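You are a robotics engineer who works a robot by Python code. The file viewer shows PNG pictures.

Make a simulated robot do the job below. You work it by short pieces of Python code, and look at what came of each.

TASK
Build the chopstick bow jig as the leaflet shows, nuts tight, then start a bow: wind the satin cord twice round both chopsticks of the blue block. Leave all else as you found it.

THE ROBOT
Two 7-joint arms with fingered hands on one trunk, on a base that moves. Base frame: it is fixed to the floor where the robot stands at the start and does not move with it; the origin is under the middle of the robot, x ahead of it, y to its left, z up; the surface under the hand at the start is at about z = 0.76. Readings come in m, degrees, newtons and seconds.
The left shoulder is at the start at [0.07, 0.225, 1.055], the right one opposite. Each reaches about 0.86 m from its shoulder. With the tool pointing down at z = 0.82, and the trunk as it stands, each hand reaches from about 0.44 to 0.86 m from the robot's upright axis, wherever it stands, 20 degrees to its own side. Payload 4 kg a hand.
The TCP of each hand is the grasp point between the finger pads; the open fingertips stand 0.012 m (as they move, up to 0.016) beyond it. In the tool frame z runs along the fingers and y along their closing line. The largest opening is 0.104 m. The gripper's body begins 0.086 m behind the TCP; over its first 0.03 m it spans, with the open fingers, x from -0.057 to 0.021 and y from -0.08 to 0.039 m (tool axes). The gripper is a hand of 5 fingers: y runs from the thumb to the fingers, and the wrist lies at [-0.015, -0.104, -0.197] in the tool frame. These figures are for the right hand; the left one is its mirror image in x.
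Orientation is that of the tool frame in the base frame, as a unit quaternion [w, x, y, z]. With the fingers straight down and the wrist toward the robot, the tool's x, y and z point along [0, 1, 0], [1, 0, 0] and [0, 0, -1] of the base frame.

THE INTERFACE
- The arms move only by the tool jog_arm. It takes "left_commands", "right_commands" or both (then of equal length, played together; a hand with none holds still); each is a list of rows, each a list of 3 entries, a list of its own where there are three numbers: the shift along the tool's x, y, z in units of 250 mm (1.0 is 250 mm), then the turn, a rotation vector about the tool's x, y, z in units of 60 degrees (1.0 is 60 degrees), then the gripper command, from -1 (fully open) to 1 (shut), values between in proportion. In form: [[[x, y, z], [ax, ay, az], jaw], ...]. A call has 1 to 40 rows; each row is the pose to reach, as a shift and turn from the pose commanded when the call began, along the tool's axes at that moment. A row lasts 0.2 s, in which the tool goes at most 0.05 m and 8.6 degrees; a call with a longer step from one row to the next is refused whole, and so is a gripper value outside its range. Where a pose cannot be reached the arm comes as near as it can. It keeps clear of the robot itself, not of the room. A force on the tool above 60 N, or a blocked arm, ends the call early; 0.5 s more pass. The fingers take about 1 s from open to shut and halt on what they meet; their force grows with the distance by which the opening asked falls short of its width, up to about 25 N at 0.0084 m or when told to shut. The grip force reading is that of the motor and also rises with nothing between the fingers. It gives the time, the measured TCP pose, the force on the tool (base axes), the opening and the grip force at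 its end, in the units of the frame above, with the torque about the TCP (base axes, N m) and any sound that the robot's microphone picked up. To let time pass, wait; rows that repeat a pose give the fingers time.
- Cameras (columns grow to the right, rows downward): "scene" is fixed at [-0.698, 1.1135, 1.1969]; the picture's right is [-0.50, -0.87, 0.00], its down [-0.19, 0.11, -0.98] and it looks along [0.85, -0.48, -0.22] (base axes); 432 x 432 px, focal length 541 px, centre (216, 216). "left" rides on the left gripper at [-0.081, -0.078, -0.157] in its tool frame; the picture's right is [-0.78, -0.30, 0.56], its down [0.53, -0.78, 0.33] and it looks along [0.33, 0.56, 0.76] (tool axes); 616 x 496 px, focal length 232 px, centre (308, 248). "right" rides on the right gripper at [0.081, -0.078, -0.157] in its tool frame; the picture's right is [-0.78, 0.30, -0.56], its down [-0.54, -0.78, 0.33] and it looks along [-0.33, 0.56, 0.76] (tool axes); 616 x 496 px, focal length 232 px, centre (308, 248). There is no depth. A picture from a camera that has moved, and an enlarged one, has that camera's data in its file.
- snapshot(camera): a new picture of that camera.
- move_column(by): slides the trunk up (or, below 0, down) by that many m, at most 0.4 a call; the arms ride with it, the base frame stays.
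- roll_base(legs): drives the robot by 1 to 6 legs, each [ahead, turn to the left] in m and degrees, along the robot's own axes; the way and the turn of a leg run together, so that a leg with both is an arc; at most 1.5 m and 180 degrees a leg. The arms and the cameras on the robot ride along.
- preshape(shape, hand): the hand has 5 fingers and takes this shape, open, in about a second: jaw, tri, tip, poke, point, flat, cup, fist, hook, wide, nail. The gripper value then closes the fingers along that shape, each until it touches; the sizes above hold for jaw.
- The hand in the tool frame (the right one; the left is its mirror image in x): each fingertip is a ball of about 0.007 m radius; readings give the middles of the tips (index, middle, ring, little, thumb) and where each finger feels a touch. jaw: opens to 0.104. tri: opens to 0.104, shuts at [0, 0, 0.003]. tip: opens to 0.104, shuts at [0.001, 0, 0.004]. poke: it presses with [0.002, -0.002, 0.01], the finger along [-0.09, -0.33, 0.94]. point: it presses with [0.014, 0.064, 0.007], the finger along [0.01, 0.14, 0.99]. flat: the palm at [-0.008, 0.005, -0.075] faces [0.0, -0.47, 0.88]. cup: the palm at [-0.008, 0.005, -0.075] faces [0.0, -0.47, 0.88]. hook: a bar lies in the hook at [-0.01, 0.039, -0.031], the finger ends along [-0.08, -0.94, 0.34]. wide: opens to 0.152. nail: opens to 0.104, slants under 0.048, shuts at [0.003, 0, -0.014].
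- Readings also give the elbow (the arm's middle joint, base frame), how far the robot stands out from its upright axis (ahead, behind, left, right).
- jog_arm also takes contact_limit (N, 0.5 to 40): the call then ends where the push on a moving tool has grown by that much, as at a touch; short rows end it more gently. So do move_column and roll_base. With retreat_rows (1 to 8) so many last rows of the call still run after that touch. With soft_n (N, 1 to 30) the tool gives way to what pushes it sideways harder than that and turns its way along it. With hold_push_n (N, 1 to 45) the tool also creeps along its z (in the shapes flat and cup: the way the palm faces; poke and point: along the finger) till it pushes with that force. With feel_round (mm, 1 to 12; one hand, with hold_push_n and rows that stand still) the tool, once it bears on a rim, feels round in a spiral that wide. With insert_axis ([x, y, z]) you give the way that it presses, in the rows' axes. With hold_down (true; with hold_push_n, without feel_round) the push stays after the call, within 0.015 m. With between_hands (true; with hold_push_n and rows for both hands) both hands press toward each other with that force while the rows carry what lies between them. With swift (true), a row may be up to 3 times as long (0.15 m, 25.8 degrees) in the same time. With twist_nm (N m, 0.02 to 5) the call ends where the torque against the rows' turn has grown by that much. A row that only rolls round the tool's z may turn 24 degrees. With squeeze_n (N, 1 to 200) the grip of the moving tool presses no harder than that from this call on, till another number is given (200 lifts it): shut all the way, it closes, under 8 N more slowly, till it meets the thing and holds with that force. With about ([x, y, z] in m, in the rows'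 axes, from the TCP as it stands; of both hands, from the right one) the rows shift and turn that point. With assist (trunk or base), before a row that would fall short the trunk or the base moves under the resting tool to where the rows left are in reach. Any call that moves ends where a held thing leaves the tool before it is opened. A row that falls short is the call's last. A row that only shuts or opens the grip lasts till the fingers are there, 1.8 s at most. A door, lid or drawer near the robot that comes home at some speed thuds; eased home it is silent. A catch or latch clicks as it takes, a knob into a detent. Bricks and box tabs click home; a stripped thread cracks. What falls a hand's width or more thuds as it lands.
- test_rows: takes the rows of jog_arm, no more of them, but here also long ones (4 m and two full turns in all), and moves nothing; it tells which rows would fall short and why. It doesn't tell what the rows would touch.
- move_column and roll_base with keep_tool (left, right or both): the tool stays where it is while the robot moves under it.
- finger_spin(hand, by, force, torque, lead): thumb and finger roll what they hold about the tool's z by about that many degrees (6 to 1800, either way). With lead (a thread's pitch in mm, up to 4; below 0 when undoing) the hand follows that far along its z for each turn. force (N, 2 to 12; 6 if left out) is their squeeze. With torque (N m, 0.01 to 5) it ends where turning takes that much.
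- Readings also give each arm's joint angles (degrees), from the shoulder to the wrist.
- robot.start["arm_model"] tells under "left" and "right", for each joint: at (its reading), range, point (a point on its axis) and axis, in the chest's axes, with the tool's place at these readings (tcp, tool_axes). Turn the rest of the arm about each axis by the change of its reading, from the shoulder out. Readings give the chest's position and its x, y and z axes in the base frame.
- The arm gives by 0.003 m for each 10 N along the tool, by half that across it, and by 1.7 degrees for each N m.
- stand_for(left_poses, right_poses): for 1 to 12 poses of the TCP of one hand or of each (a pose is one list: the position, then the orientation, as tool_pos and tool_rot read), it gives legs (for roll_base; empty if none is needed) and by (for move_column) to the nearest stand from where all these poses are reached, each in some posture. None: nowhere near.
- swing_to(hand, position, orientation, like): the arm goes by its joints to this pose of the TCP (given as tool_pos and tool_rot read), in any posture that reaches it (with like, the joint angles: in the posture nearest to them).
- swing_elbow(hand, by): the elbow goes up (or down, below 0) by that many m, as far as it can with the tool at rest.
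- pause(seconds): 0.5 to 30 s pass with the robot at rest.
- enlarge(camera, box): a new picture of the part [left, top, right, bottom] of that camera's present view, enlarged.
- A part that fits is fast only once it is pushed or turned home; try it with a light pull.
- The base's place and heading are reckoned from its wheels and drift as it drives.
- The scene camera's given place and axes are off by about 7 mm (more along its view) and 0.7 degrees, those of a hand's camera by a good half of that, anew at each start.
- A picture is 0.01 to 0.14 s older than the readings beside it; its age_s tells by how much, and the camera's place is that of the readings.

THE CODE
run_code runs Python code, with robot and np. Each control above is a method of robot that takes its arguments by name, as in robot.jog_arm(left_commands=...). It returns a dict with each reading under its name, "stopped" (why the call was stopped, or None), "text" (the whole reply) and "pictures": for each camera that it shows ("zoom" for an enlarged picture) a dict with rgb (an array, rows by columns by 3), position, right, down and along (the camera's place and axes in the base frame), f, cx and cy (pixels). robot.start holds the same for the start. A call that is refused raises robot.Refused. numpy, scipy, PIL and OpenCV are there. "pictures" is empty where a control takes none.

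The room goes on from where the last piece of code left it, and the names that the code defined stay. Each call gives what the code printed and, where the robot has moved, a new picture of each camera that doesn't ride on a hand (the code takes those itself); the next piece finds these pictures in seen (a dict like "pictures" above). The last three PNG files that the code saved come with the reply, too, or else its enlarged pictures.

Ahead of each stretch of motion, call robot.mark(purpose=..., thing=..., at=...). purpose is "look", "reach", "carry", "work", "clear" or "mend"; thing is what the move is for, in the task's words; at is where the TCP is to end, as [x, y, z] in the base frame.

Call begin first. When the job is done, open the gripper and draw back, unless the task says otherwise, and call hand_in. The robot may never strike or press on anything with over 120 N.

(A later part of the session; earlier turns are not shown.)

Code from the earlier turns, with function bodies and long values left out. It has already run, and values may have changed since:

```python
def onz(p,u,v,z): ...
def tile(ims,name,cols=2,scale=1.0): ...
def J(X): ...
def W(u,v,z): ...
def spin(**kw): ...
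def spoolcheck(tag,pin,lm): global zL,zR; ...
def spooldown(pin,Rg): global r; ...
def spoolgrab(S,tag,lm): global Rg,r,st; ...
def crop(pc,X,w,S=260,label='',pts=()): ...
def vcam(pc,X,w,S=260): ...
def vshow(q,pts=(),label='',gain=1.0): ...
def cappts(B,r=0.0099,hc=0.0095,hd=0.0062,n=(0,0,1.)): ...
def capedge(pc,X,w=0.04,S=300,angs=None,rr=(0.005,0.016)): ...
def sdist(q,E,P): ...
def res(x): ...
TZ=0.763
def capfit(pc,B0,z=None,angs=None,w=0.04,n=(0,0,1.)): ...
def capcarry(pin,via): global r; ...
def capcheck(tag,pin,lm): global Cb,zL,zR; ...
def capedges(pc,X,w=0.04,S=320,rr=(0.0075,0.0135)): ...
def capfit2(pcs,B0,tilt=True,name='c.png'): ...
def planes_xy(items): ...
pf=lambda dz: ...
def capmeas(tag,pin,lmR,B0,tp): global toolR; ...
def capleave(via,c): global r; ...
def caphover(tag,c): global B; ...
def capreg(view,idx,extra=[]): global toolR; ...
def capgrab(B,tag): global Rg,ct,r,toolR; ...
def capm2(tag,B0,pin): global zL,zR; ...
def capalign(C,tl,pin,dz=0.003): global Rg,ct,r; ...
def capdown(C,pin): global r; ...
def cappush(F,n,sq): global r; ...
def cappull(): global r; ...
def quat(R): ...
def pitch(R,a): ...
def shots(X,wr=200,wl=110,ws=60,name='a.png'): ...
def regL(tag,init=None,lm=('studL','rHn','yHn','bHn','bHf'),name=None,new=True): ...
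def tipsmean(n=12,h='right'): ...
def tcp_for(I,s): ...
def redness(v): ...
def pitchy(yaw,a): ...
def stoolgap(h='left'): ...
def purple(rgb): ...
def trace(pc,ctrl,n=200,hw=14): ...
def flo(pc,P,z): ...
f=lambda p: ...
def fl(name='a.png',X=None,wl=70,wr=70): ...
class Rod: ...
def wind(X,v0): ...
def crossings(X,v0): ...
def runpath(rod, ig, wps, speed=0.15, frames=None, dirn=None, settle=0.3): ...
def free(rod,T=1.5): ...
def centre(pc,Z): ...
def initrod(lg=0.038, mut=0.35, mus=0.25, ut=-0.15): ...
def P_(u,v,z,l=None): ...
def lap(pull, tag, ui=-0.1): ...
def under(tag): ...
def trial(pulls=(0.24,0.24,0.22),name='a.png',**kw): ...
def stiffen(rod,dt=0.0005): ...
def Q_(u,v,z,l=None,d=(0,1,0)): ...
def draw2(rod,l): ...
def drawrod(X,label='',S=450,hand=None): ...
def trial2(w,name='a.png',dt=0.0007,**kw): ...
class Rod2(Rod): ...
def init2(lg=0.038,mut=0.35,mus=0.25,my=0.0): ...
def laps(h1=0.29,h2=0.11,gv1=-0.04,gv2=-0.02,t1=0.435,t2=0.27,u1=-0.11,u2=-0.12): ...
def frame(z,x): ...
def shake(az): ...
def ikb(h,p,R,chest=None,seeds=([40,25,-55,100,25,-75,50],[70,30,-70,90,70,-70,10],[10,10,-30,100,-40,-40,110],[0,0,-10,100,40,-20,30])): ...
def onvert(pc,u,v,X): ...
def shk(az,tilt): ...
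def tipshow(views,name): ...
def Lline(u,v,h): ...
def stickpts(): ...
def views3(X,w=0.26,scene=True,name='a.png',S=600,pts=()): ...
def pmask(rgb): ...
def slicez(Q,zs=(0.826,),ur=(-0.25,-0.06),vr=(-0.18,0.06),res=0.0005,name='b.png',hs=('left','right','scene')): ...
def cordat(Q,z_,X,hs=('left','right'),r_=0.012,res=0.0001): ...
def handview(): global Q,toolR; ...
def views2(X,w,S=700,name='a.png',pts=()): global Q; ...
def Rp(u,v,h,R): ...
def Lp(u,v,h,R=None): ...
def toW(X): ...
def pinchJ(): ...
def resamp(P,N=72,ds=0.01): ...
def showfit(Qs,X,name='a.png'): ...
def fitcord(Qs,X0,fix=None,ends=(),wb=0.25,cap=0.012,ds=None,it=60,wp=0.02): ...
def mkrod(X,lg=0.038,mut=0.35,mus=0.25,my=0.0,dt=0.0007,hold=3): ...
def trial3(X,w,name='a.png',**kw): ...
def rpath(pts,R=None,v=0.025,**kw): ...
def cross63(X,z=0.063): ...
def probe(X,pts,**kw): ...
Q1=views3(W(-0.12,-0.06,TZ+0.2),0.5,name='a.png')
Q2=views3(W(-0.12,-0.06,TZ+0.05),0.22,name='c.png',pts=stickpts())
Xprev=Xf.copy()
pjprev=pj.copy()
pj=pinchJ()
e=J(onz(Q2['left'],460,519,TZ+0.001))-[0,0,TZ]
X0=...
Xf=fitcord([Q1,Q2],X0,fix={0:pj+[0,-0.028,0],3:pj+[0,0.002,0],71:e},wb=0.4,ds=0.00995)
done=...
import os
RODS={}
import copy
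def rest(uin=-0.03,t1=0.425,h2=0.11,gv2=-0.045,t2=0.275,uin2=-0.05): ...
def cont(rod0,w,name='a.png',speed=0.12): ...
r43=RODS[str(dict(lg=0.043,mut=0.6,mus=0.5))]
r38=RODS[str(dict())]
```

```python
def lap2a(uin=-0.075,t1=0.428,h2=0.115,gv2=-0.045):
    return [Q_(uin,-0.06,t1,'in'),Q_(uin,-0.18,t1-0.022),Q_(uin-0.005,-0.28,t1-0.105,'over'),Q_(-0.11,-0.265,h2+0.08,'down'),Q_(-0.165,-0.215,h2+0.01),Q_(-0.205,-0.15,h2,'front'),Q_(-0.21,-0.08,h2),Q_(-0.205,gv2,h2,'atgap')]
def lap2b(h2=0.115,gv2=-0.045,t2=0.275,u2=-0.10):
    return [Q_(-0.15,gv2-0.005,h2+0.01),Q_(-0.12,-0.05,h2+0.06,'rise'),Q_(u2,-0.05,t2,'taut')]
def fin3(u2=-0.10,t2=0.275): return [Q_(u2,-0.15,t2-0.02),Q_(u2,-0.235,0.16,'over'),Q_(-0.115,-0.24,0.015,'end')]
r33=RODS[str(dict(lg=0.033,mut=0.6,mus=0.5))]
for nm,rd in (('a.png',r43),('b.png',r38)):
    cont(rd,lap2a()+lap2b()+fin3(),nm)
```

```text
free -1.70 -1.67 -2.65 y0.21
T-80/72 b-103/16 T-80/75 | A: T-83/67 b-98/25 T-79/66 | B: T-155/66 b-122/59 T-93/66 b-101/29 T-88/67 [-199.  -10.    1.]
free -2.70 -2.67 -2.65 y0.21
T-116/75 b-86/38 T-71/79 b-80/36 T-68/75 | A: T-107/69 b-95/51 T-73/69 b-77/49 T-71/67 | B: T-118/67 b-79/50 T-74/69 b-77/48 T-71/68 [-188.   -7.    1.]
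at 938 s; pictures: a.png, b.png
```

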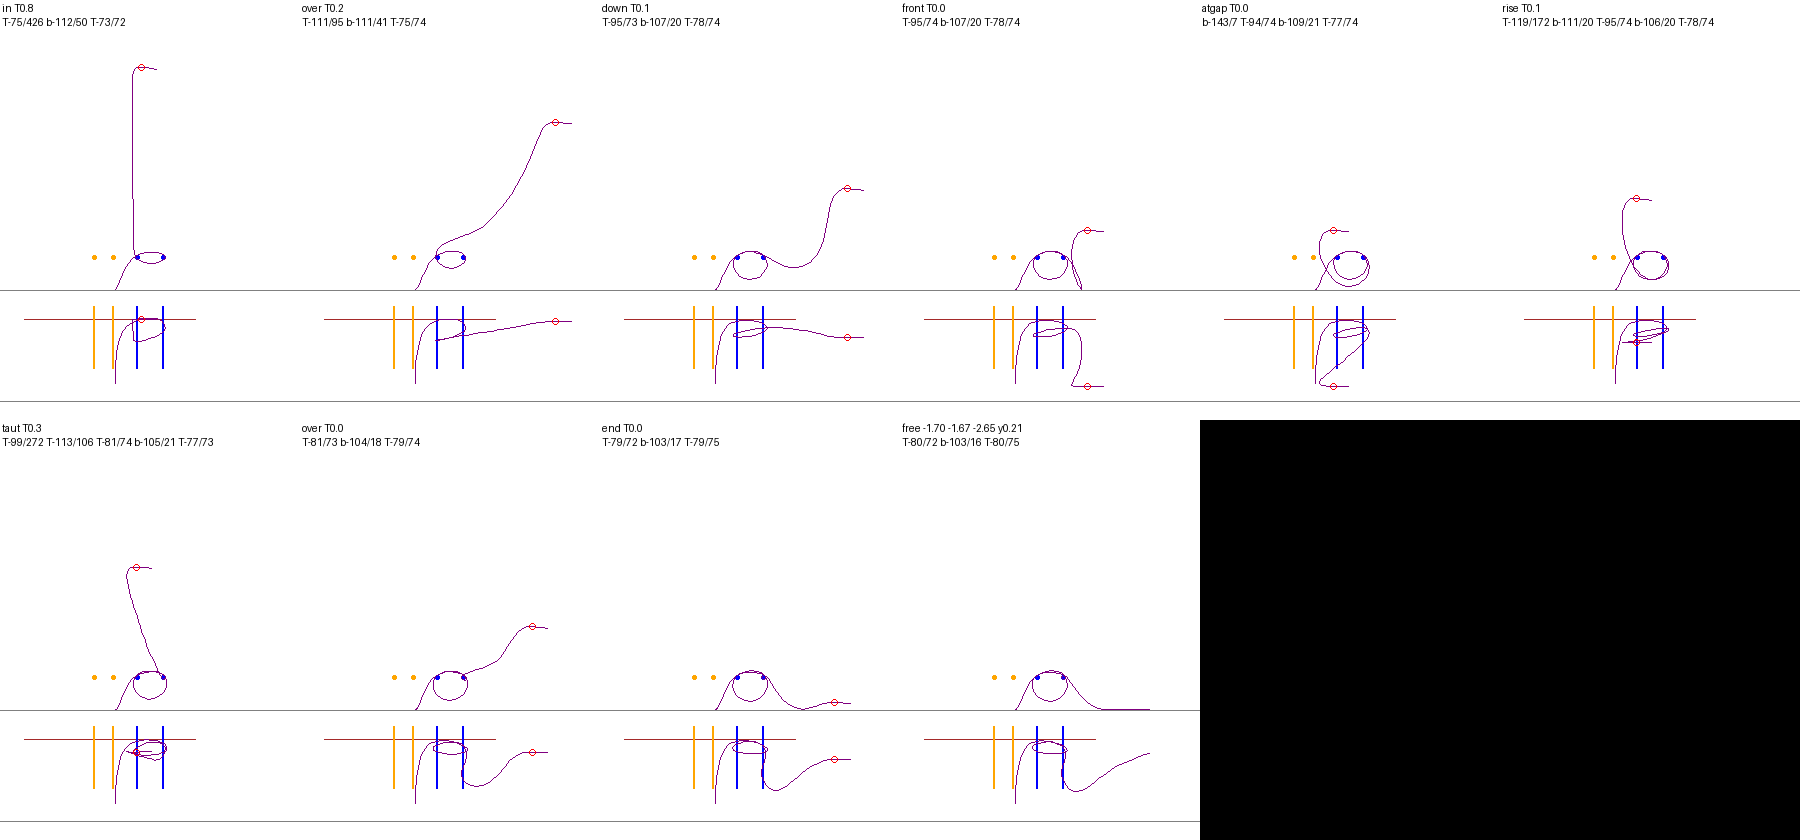

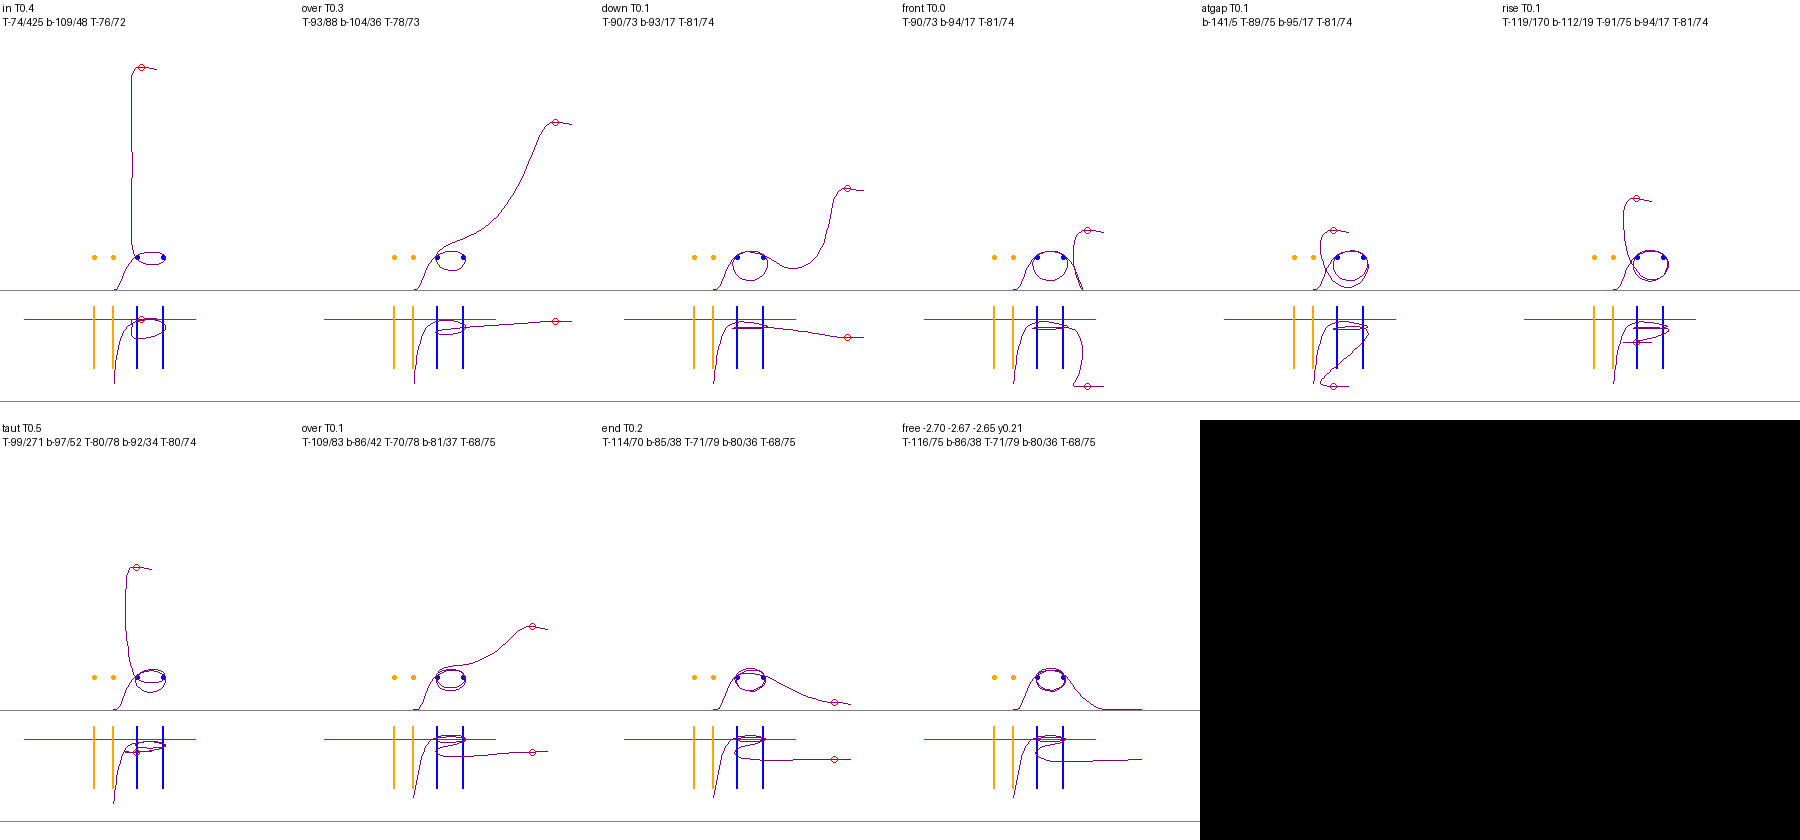

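```python
for rd in (r43,r38): stiffen(rd,0.0005)
def upto(rod0,w,speed=0.12,fr=None):
    rod=copy.deepcopy(rod0); runpath(rod,3,w,frames=fr,speed=speed); return rod
def summ(rod): return 'w %.2f %.2f %.2f '%(wind(rod.X,-0.053),wind(rod.X,-0.078),wind(rod.X,-0.103))+crossings(rod.X,-0.078)+' | A '+crossings(rod.X,-0.053)+' | B '+crossings(rod.X,-0.103)+' tail '+str(np.round(rod.X[-1]*1000))
G={}
for uin in (-0.11,-0.15):
    for nm,rd in (('43',r43),('38',r38)):
        fr=[]; G[uin,nm]=upto(rd,lap2a(uin=uin,t1=0.425),fr=fr); print(uin,nm,summ(G[uin,nm]))
```

```text
-0.11 43 w -2.47 -2.36 -2.26 x-197/1 T-141/75 b-113/31 T-76/75 | A x-204/114 x-205/10 T-137/67 b-125/41 T-78/67 | B x-182/3 T-141/67 b-101/44 T-84/68 tail [-199.  -11.    1.]
-0.11 38 w -2.47 -2.35 -2.26 x-174/1 T-130/75 b-113/23 T-79/74 | A x-205/114 x-188/6 T-130/67 b-123/34 T-80/66 | B b-155/9 T-129/67 b-100/35 T-85/67 tail [-199.   -8.    1.]
-0.15 43 w -1.47 -1.36 -1.26 x-179/7 x-218/1 b-170/1 T-77/73 | A x-204/114 x-183/21 T-78/66 | B x-184/1 x-235/0 b-125/8 T-83/67 tail [-199.  -10.    1.]
-0.15 38 w -2.47 -2.35 -2.26 x-202/1 T-150/74 b-115/30 T-78/73 | A x-205/114 x-209/7 T-144/67 b-128/41 T-79/66 | B x-188/3 T-152/67 b-101/42 T-85/67 tail [-199.   -8.    1.]
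at 938 s; pictures: none, as the robot has not moved
```

```python
for nm,rd in (('43',r43),('38',r38)):
    G[nm]=upto(rd,lap2a(uin=-0.085,t1=0.425)); print(nm,'gap',summ(G[nm]))
    for u2,t2 in ((-0.105,0.255),(-0.12,0.27)):
        a_=upto(G[nm],lap2b(t2=t2,u2=u2)); print('  taut',u2,t2,'T',round(a_.T[5],2),summ(a_)); G[nm,u2]=a_
        b_=free(upto(a_,fin3(u2=u2+0.01,t2=t2))); print('  free',summ(b_))
```

```text
43 gap w -2.47 -2.36 -2.26 b-160/3 T-114/74 b-108/17 T-78/74 | A x-204/114 x-176/12 T-116/67 b-114/28 T-78/66 | B b-140/14 T-115/67 b-100/29 T-85/67 tail [-199.  -10.    1.]
  taut -0.105 0.255 T 0.61 w -2.43 -2.37 -2.32 T-104/252 b-115/51 T-112/81 b-105/27 T-78/74 | A T-104/254 b-115/59 T-112/69 b-110/40 T-78/66 | B b-114/58 T-113/73 b-97/38 T-84/67 tail [-199.  -10.    1.]
  free w -2.70 -2.67 -2.66 T-111/75 b-107/36 T-109/79 b-102/34 T-77/74 | A T-109/68 b-107/48 T-107/68 b-105/46 T-79/66 | B T-112/67 b-108/49 T-109/69 b-95/45 T-84/67 tail [-199.  -10.    1.]
  taut -0.12 0.27 T 0.97 w -2.42 -2.37 -2.33 T-119/267 b-117/52 T-108/79 b-107/33 T-77/74 | A T-119/269 b-119/59 T-111/68 b-111/43 T-78/66 | B b-114/58 T-109/72 b-98/44 T-84/67 tail [-199.  -10.    1.]
  free w -2.71 -2.68 -2.67 T-123/77 b-111/29 T-113/81 b-105/32 T-77/74 | A T-120/69 b-114/41 T-112/70 b-109/45 T-78/66 | B T-123/67 b-111/42 T-112/70 b-97/43 T-84/67 tail [-199.  -10.    1.]
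38 gap w -2.47 -2.35 -2.26 b-155/9 T-101/74 b-99/11 T-81/74 | A x-205/114 x-174/20 T-102/67 b-102/22 T-81/66 | B b-131/19 T-104/67 b-94/22 T-85/67 tail [-199.   -8.    1.]
  taut -0.105 0.255 T 0.25 w -2.42 -2.37 -2.32 T-105/250 b-108/47 T-83/77 b-97/29 T-81/74 | A T-105/254 b-109/58 T-87/67 b-94/42 T-81/67 | B b-100/54 T-88/70 b-93/40 T-85/67 tail [-199.   -8.    1.]
  free w -2.70 -2.67 -2.66 T-116/75 b-98/36 T-89/78 b-92/28 T-81/74 | A T-110/68 b-103/48 T-88/68 b-90/41 T-81/67 | B T-117/67 b-95/47 T-91/70 b-90/40 T-85/67 tail [-199.   -8.    1.]
  taut -0.12 0.27 T 0.39 w -2.42 -2.37 -2.32 T-120/265 b-107/50 T-82/76 b-96/34 T-80/74 | A T-120/269 b-109/58 T-85/67 b-92/45 T-81/67 | B b-98/57 T-87/69 b-92/46 T-84/67 tail [-199.   -8.    1.]
  free w -2.70 -2.67 -2.66 T-126/74 b-103/38 T-86/78 b-91/32 T-81/75 | A T-119/67 b-110/49 T-86/68 b-89/44 T-82/67 | B T-126/67 b-97/49 T-90/70 b-89/44 T-85/67 tail [-199.   -8.    1.]
at 938 s; pictures: none, as the robot has not moved
```

```python
r=rpath([(-0.088,-0.075,0.423),(-0.085,-0.18,0.40),(-0.088,-0.265,0.33),(-0.098,-0.275,0.25)],v=0.024)
Q1=views3(W(-0.11,-0.13,TZ+0.13),0.45,name='a.png'); Q2=views3(W(-0.12,-0.07,TZ+0.05),0.22,name='c.png',pts=stickpts())
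```

```text
t=941.1 right: pos [ 0.5414 -0.2905  0.9999] yaw 4.37 z [-0.0001  0.0028 -1.    ] F [0.6, 0.1, 0.1] T [-0.01, -0.02, -0.02] w 0.0 g 13.7 stop None
    right joints allow a turn about the tool's z of: [150.0, -110.0]
    meas-cmd mm [-1.  -0.6 -0.1] deg [ 0.16  0.01 -0.08]
at 942 s; pictures: scene, a.png, c.png
```

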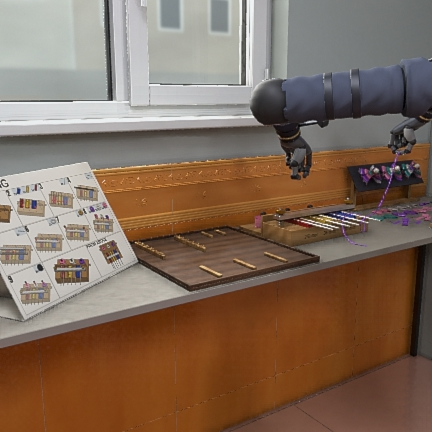

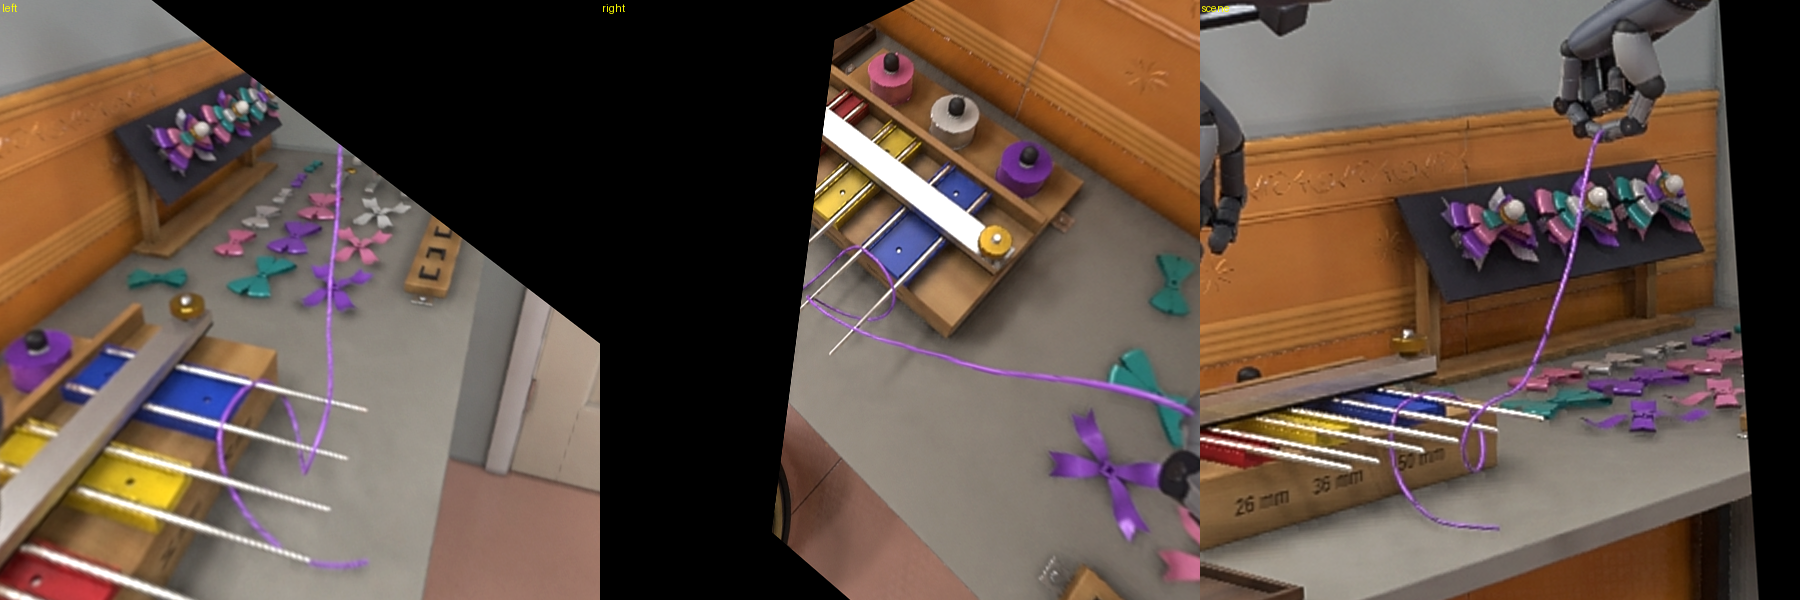

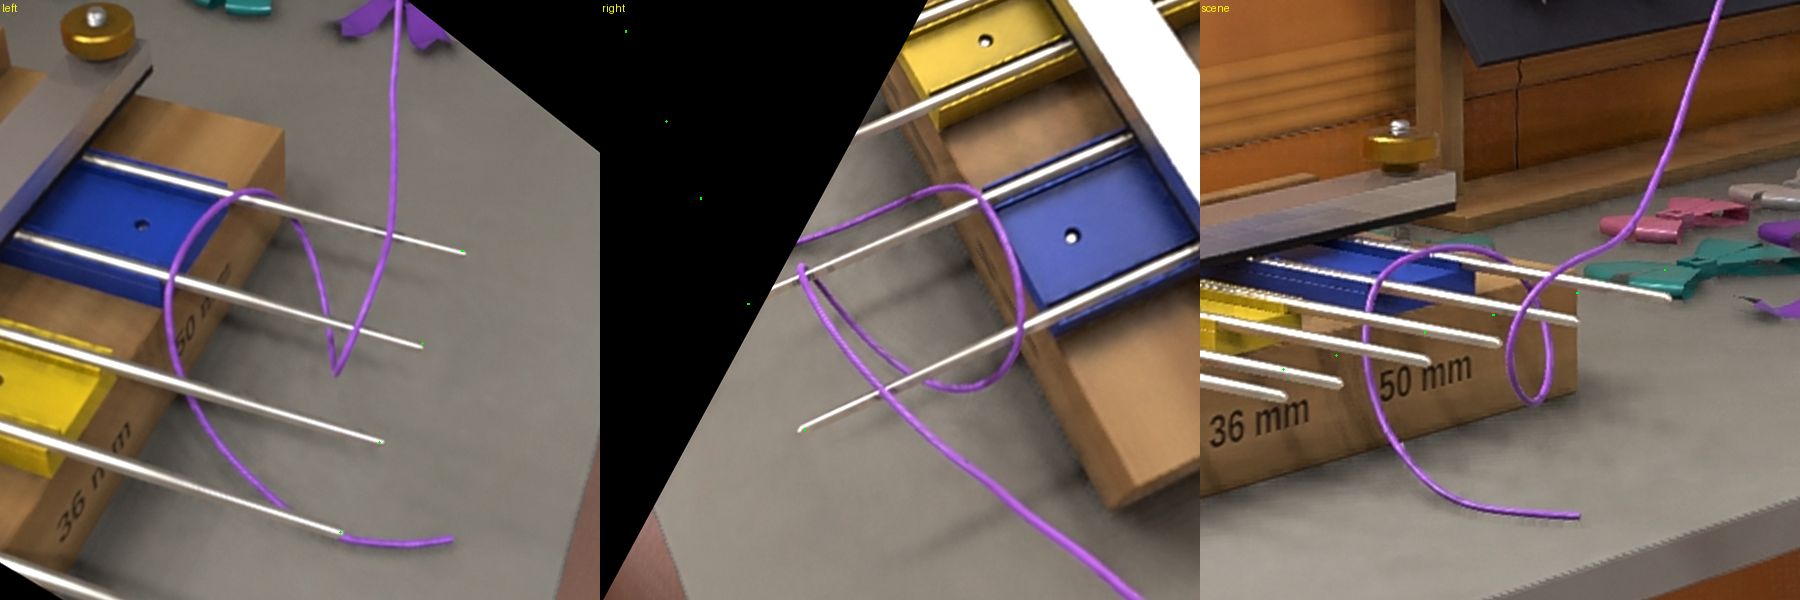

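```python
Xtaut=Xf.copy(); pjtaut=pj.copy()
pj=pinchJ(); print(pj)
e=J(onz(Q2['left'],452,539,TZ+0.001))-[0,0,TZ]; print(e)
X0=resamp([pj+[0,-0.028,0],pj,pj+[-0.003,0.025,-0.018],(-0.112,-0.225,0.17),(-0.125,-0.19,0.11),(-0.138,-0.14,0.075),(-0.143,-0.10,0.07),(-0.147,-0.06,0.068),(-0.145,-0.047,0.055),(-0.138,-0.055,0.035),(-0.125,-0.08,0.027),(-0.105,-0.108,0.045),(-0.088,-0.103,0.067),(-0.08,-0.078,0.072),(-0.082,-0.053,0.067),(-0.09,-0.03,0.045),(-0.115,-0.018,0.012),(-0.155,-0.007,0.001),e])
Xf=fitcord([Q1,Q2],X0,fix={0:pj+[0,-0.028,0],3:pj+[0,0.002,0],71:e},wb=0.4,ds=0.00995,cap=0.008)
showfit([Q1,Q2],Xf); print([(i,)+tuple(np.round(Xf[i]*1000).astype(int).tolist()) for i in range(0,72)]); print(crossings(Xf,-0.053),crossings(Xf,-0.078),crossings(Xf,-0.103))
```

```text
[-0.0991 -0.2755  0.2499]
[-0.1955 -0.0235  0.001 ]
len 0.702
ds 9.957278484814314 cost 404.7441914517434
[(0, -99, -302, 250), (1, -96, -293, 251), (2, -95, -283, 251), (3, -98, -273, 250), (4, -101, -264, 250), (5, -103, -255, 246), (6, -103, -249, 238), (7, -105, -244, 229), (8, -106, -239, 221), (9, -107, -235, 212), (10, -108, -231, 203), (11, -109, -227, 194), (12, -111, -222, 185), (13, -113, -217, 178), (14, -116, -210, 170), (15, -118, -205, 162), (16, -118, -200, 154), (17, -118, -195, 145), (18, -117, -191, 136), (19, -117, -186, 127), (20, -117, -181, 119), (21, -120, -174, 112), (22, -123, -167, 106), (23, -125, -158, 101), (24, -128, -150, 96), (25, -131, -142, 91), (26, -134, -134, 87), (27, -137, -125, 83), (28, -140, -116, 81), (29, -143, -106, 79), (30, -146, -97, 79), (31, -148, -87, 79), (32, -150, -77, 78), (33, -150, -67, 77), (34, -150, -58, 73), (35, -149, -51, 67), (36, -147, -46, 58), (37, -145, -46, 48), (38, -142, -50, 39), (39, -139, -57, 32), (40, -137, -65, 27), (41,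 -133, -74, 24), (42, -128, -82, 23), (43, -124, -90, 27), (44, -119, -98, 31), (45, -113, -105, 35), (46, -107, -109, 42), (47, -101, -110, 50), (48, -95, -109, 59), (49, -90, -104, 65), (50, -85, -95, 69), (51, -82, -86, 71), (52, -80, -76, 72), (53, -79, -66, 71), (54, -78, -57, 68), (55, -79, -48, 63), (56, -81, -41, 56), (57, -84, -35, 48), (58, -88, -31, 40), (59, -93, -26, 33), (60, -99, -23, 26), (61, -106, -21, 19), (62, -113, -18, 14), (63, -122, -16, 10), (64, -131, -13, 6), (65, -140, -12, 3), (66, -150, -12, 1), (67, -159, -10, 1), (68, -169, -10, 2), (69, -179, -13, 2), (70, -187, -17, 1), (71, -195, -23, 1)]
T-149/68 b-141/36 T-78/65 T-149/78 b-130/23 T-80/71 T-144/79 b-114/33 T-89/65
at 942 s; pictures: a.png
```

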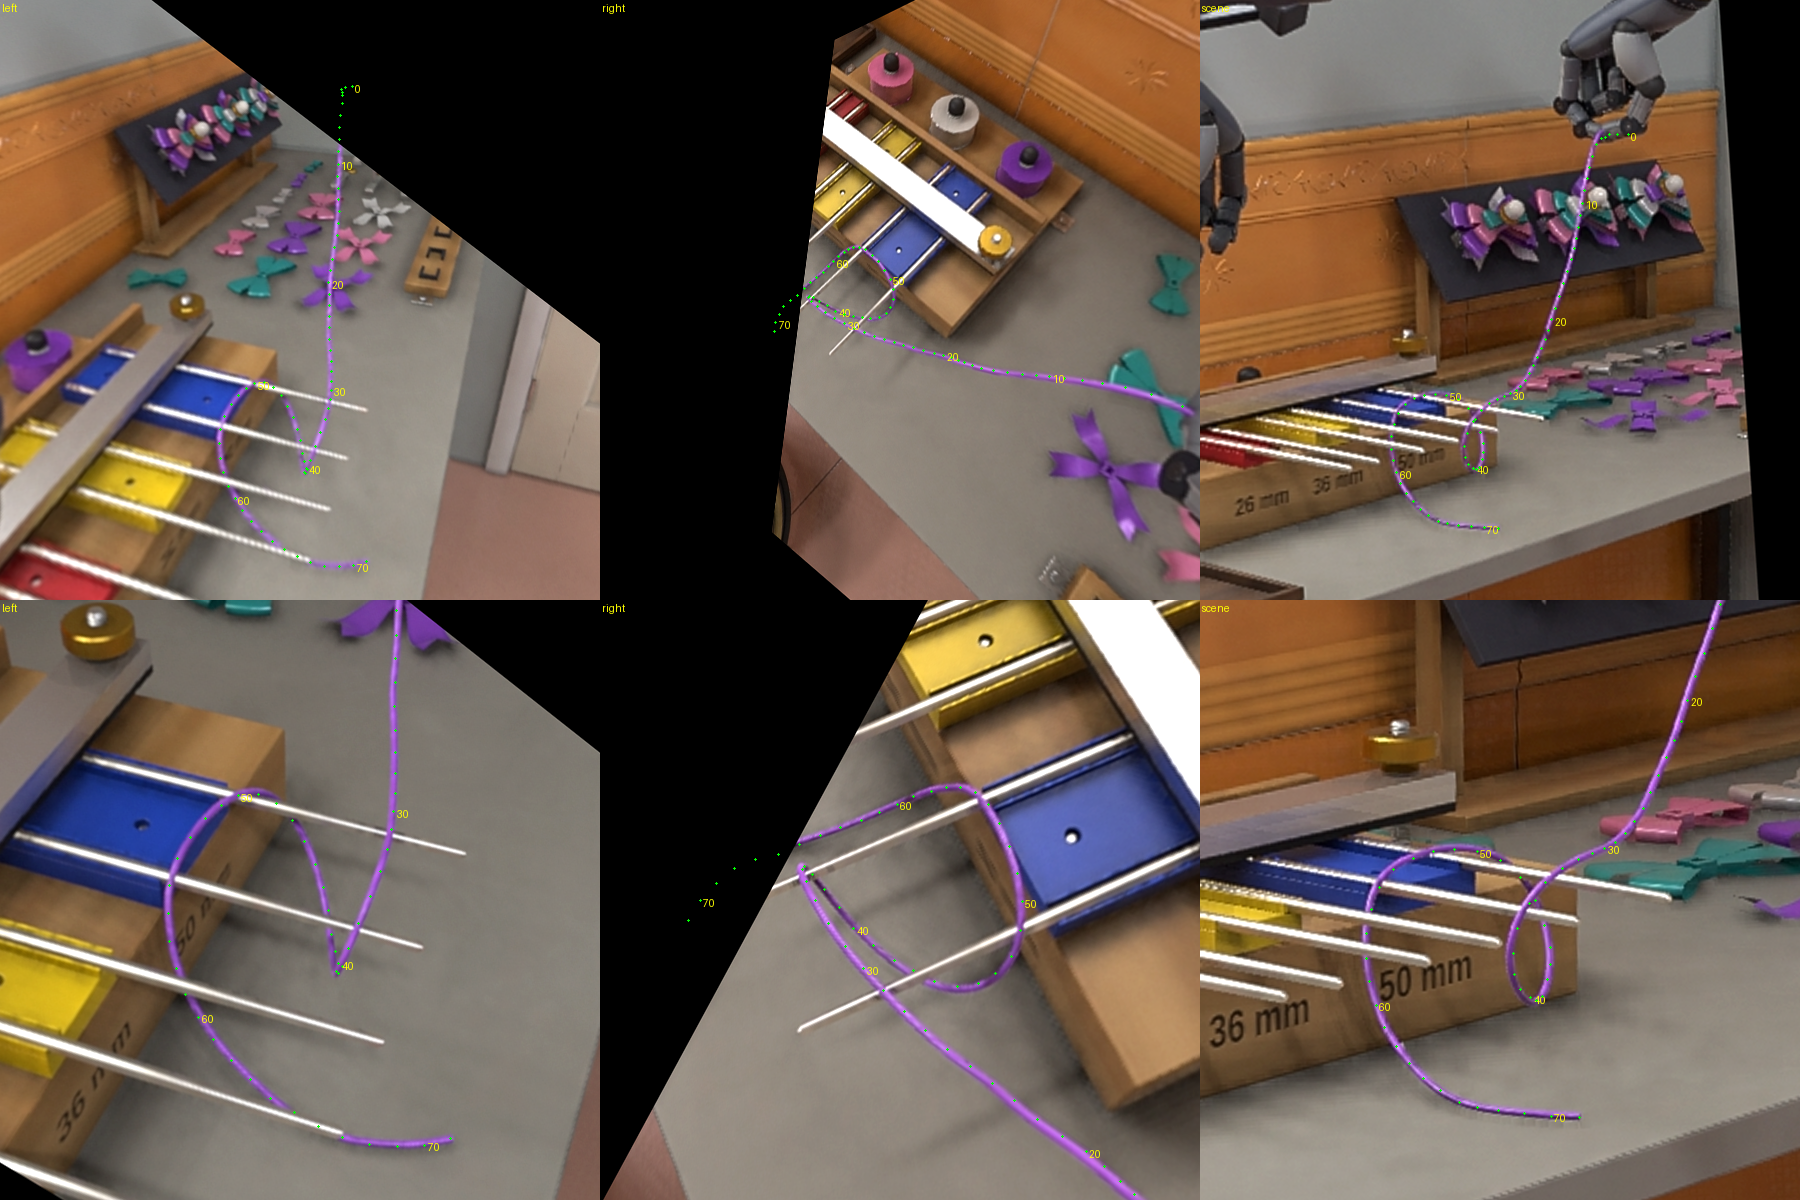

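```python
Xover=Xf.copy(); pjover=pj.copy()
class Rod3(Rod2):
    beta=0.; Th=0.; Thmax=1e9; rollrate=0.
    def step(s,fix):
        if s.beta:
            X=s.X; T=(X[1:]-X[:-1])/s.ds; a,b=T[:-1],T[1:]
            kb=np.stack([a[:,1]*b[:,2]-a[:,2]*b[:,1],a[:,2]*b[:,0]-a[:,0]*b[:,2],a[:,0]*b[:,1]-a[:,1]*b[:,0]],1)/((1+(a*b).sum(1))*s.ds)[:,None]
            kb[:3]=0
            g=np.zeros_like(X); g[:-2]-=kb; g[2:]+=kb
            if not fix: s.Th*=1-s.dt/0.3
            s.V=s.V-s.dt*(s.beta*s.kb*s.ds**3*s.Th/0.6)*g
            Rod2.step(s,fix); s.Th=float(np.clip(s.Th+(g*(s.X-X)).sum()-s.rollrate*s.dt,-s.Thmax,s.Thmax))
        else: Rod2.step(s,fix)
def mk3(X,beta=1.,Th=0.,Thmax=1e9,**kw):
    rod=mkrod(X,**kw); rod.__class__=Rod3; rod.beta=beta; rod.Th=Th; rod.Thmax=Thmax; return rod
X1=resamp(np.array([[-69,-347,388],[-69,-318,388],[-71,-296,374],[-72,-292,346],[-72,-283,286],[-75,-272,226],[-78,-257,172],[-82,-241,115],[-82,-226,90],[-80,-201,71],[-81,-172,61],[-83,-142,60],[-83,-112,65],[-83,-82,68],[-83,-53,68],[-87,-32,49],[-100,-20,25],[-124,-12,9],[-150,-7,1],[-179,-12,1],[-197,-25,1]])/1000)
wa=[Q_(-0.0694,-0.3204,0.3887),Q_(-0.075,-0.295,0.34),Q_(-0.14,-0.24,0.295),Q_(-0.20,-0.17,0.29),Q_(-0.21,-0.10,0.29),Q_(-0.205,-0.045,0.292)]
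wb_=done[1:]; wc=[Q_(-0.088,-0.075,0.423),Q_(-0.085,-0.18,0.40),Q_(-0.088,-0.265,0.33),Q_(-0.099,-0.2755,0.25)]
def replay(**kw):
    rod=mk3(X1,**kw); o=str(kw)
    runpath(rod,3,wa,speed=0.125); o+=' gap %s Th %.0f'%(np.round(cross63(rod.X)[:2]*1000),np.degrees(rod.Th))
    runpath(rod,3,wb_,speed=0.1); o+=' | taut %s Th %.0f'%(np.round(cross63(rod.X)[:2]*1000),np.degrees(rod.Th))
    runpath(rod,3,wc,speed=0.12); o+=' | over Th %.0f '%np.degrees(rod.Th)+crossings(rod.X,-0.078)+' A '+crossings(rod.X,-0.053)+' tail %s rms %.1f'%(np.round(rod.X[-1]*1000),np.sqrt(((rod.X-Xover)**2).sum(1).mean())*1000); print(o); return rod
print('real: gap [-205 -55] | taut [-122 -49] | over',crossings(Xover,-0.078),'A',crossings(Xover,-0.053))
RR={}
for kw in (dict(beta=0,mut=0.6,mus=0.4),dict(beta=0.4,mut=0.6,mus=0.4),dict(beta=0.8,mut=0.6,mus=0.4),dict(beta=0.4,mut=0.6,mus=0.15)):
    RR[str(kw)]=replay(**kw)
```

```text
len 0.703
real: gap [-205 -55] | taut [-122 -49] | over T-149/78 b-130/23 T-80/71 A T-149/68 b-141/36 T-78/65
{'beta': 0, 'mut': 0.6, 'mus': 0.4} gap [-190.  -42.] Th 0 | taut [-108.  -49.] Th 0 | over Th 0 T-118/71 b-88/27 T-78/76 A T-109/67 b-95/39 T-80/67 tail [-203.  -17.    1.] rms 23.3
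{'beta': 0.4, 'mut': 0.6, 'mus': 0.4} gap [-191.  -44.] Th 222 | taut [-113.  -49.] Th 258 | over Th 187 T-136/71 b-97/38 T-76/75 A T-124/68 b-107/52 T-80/67 tail [-203.  -16.    1.] rms 23.9
{'beta': 0.8, 'mut': 0.6, 'mus': 0.4} gap [-192.  -45.] Th 220 | taut [-116.  -49.] Th 247 | over Th 173 T-140/71 b-101/40 T-78/75 A T-127/68 b-111/53 T-80/67 tail [-203.  -17.    1.] rms 23.2
{'beta': 0.4, 'mut': 0.6, 'mus': 0.15} gap [-191.  -44.] Th 222 | taut [-114.  -48.] Th 249 | over Th 296 T-110/79 b-102/13 T-80/73 A T-110/67 b-107/24 T-80/67 tail [-202.  -15.    1.] rms 20.5
at 942 s; pictures: none, as the robot has not moved
```

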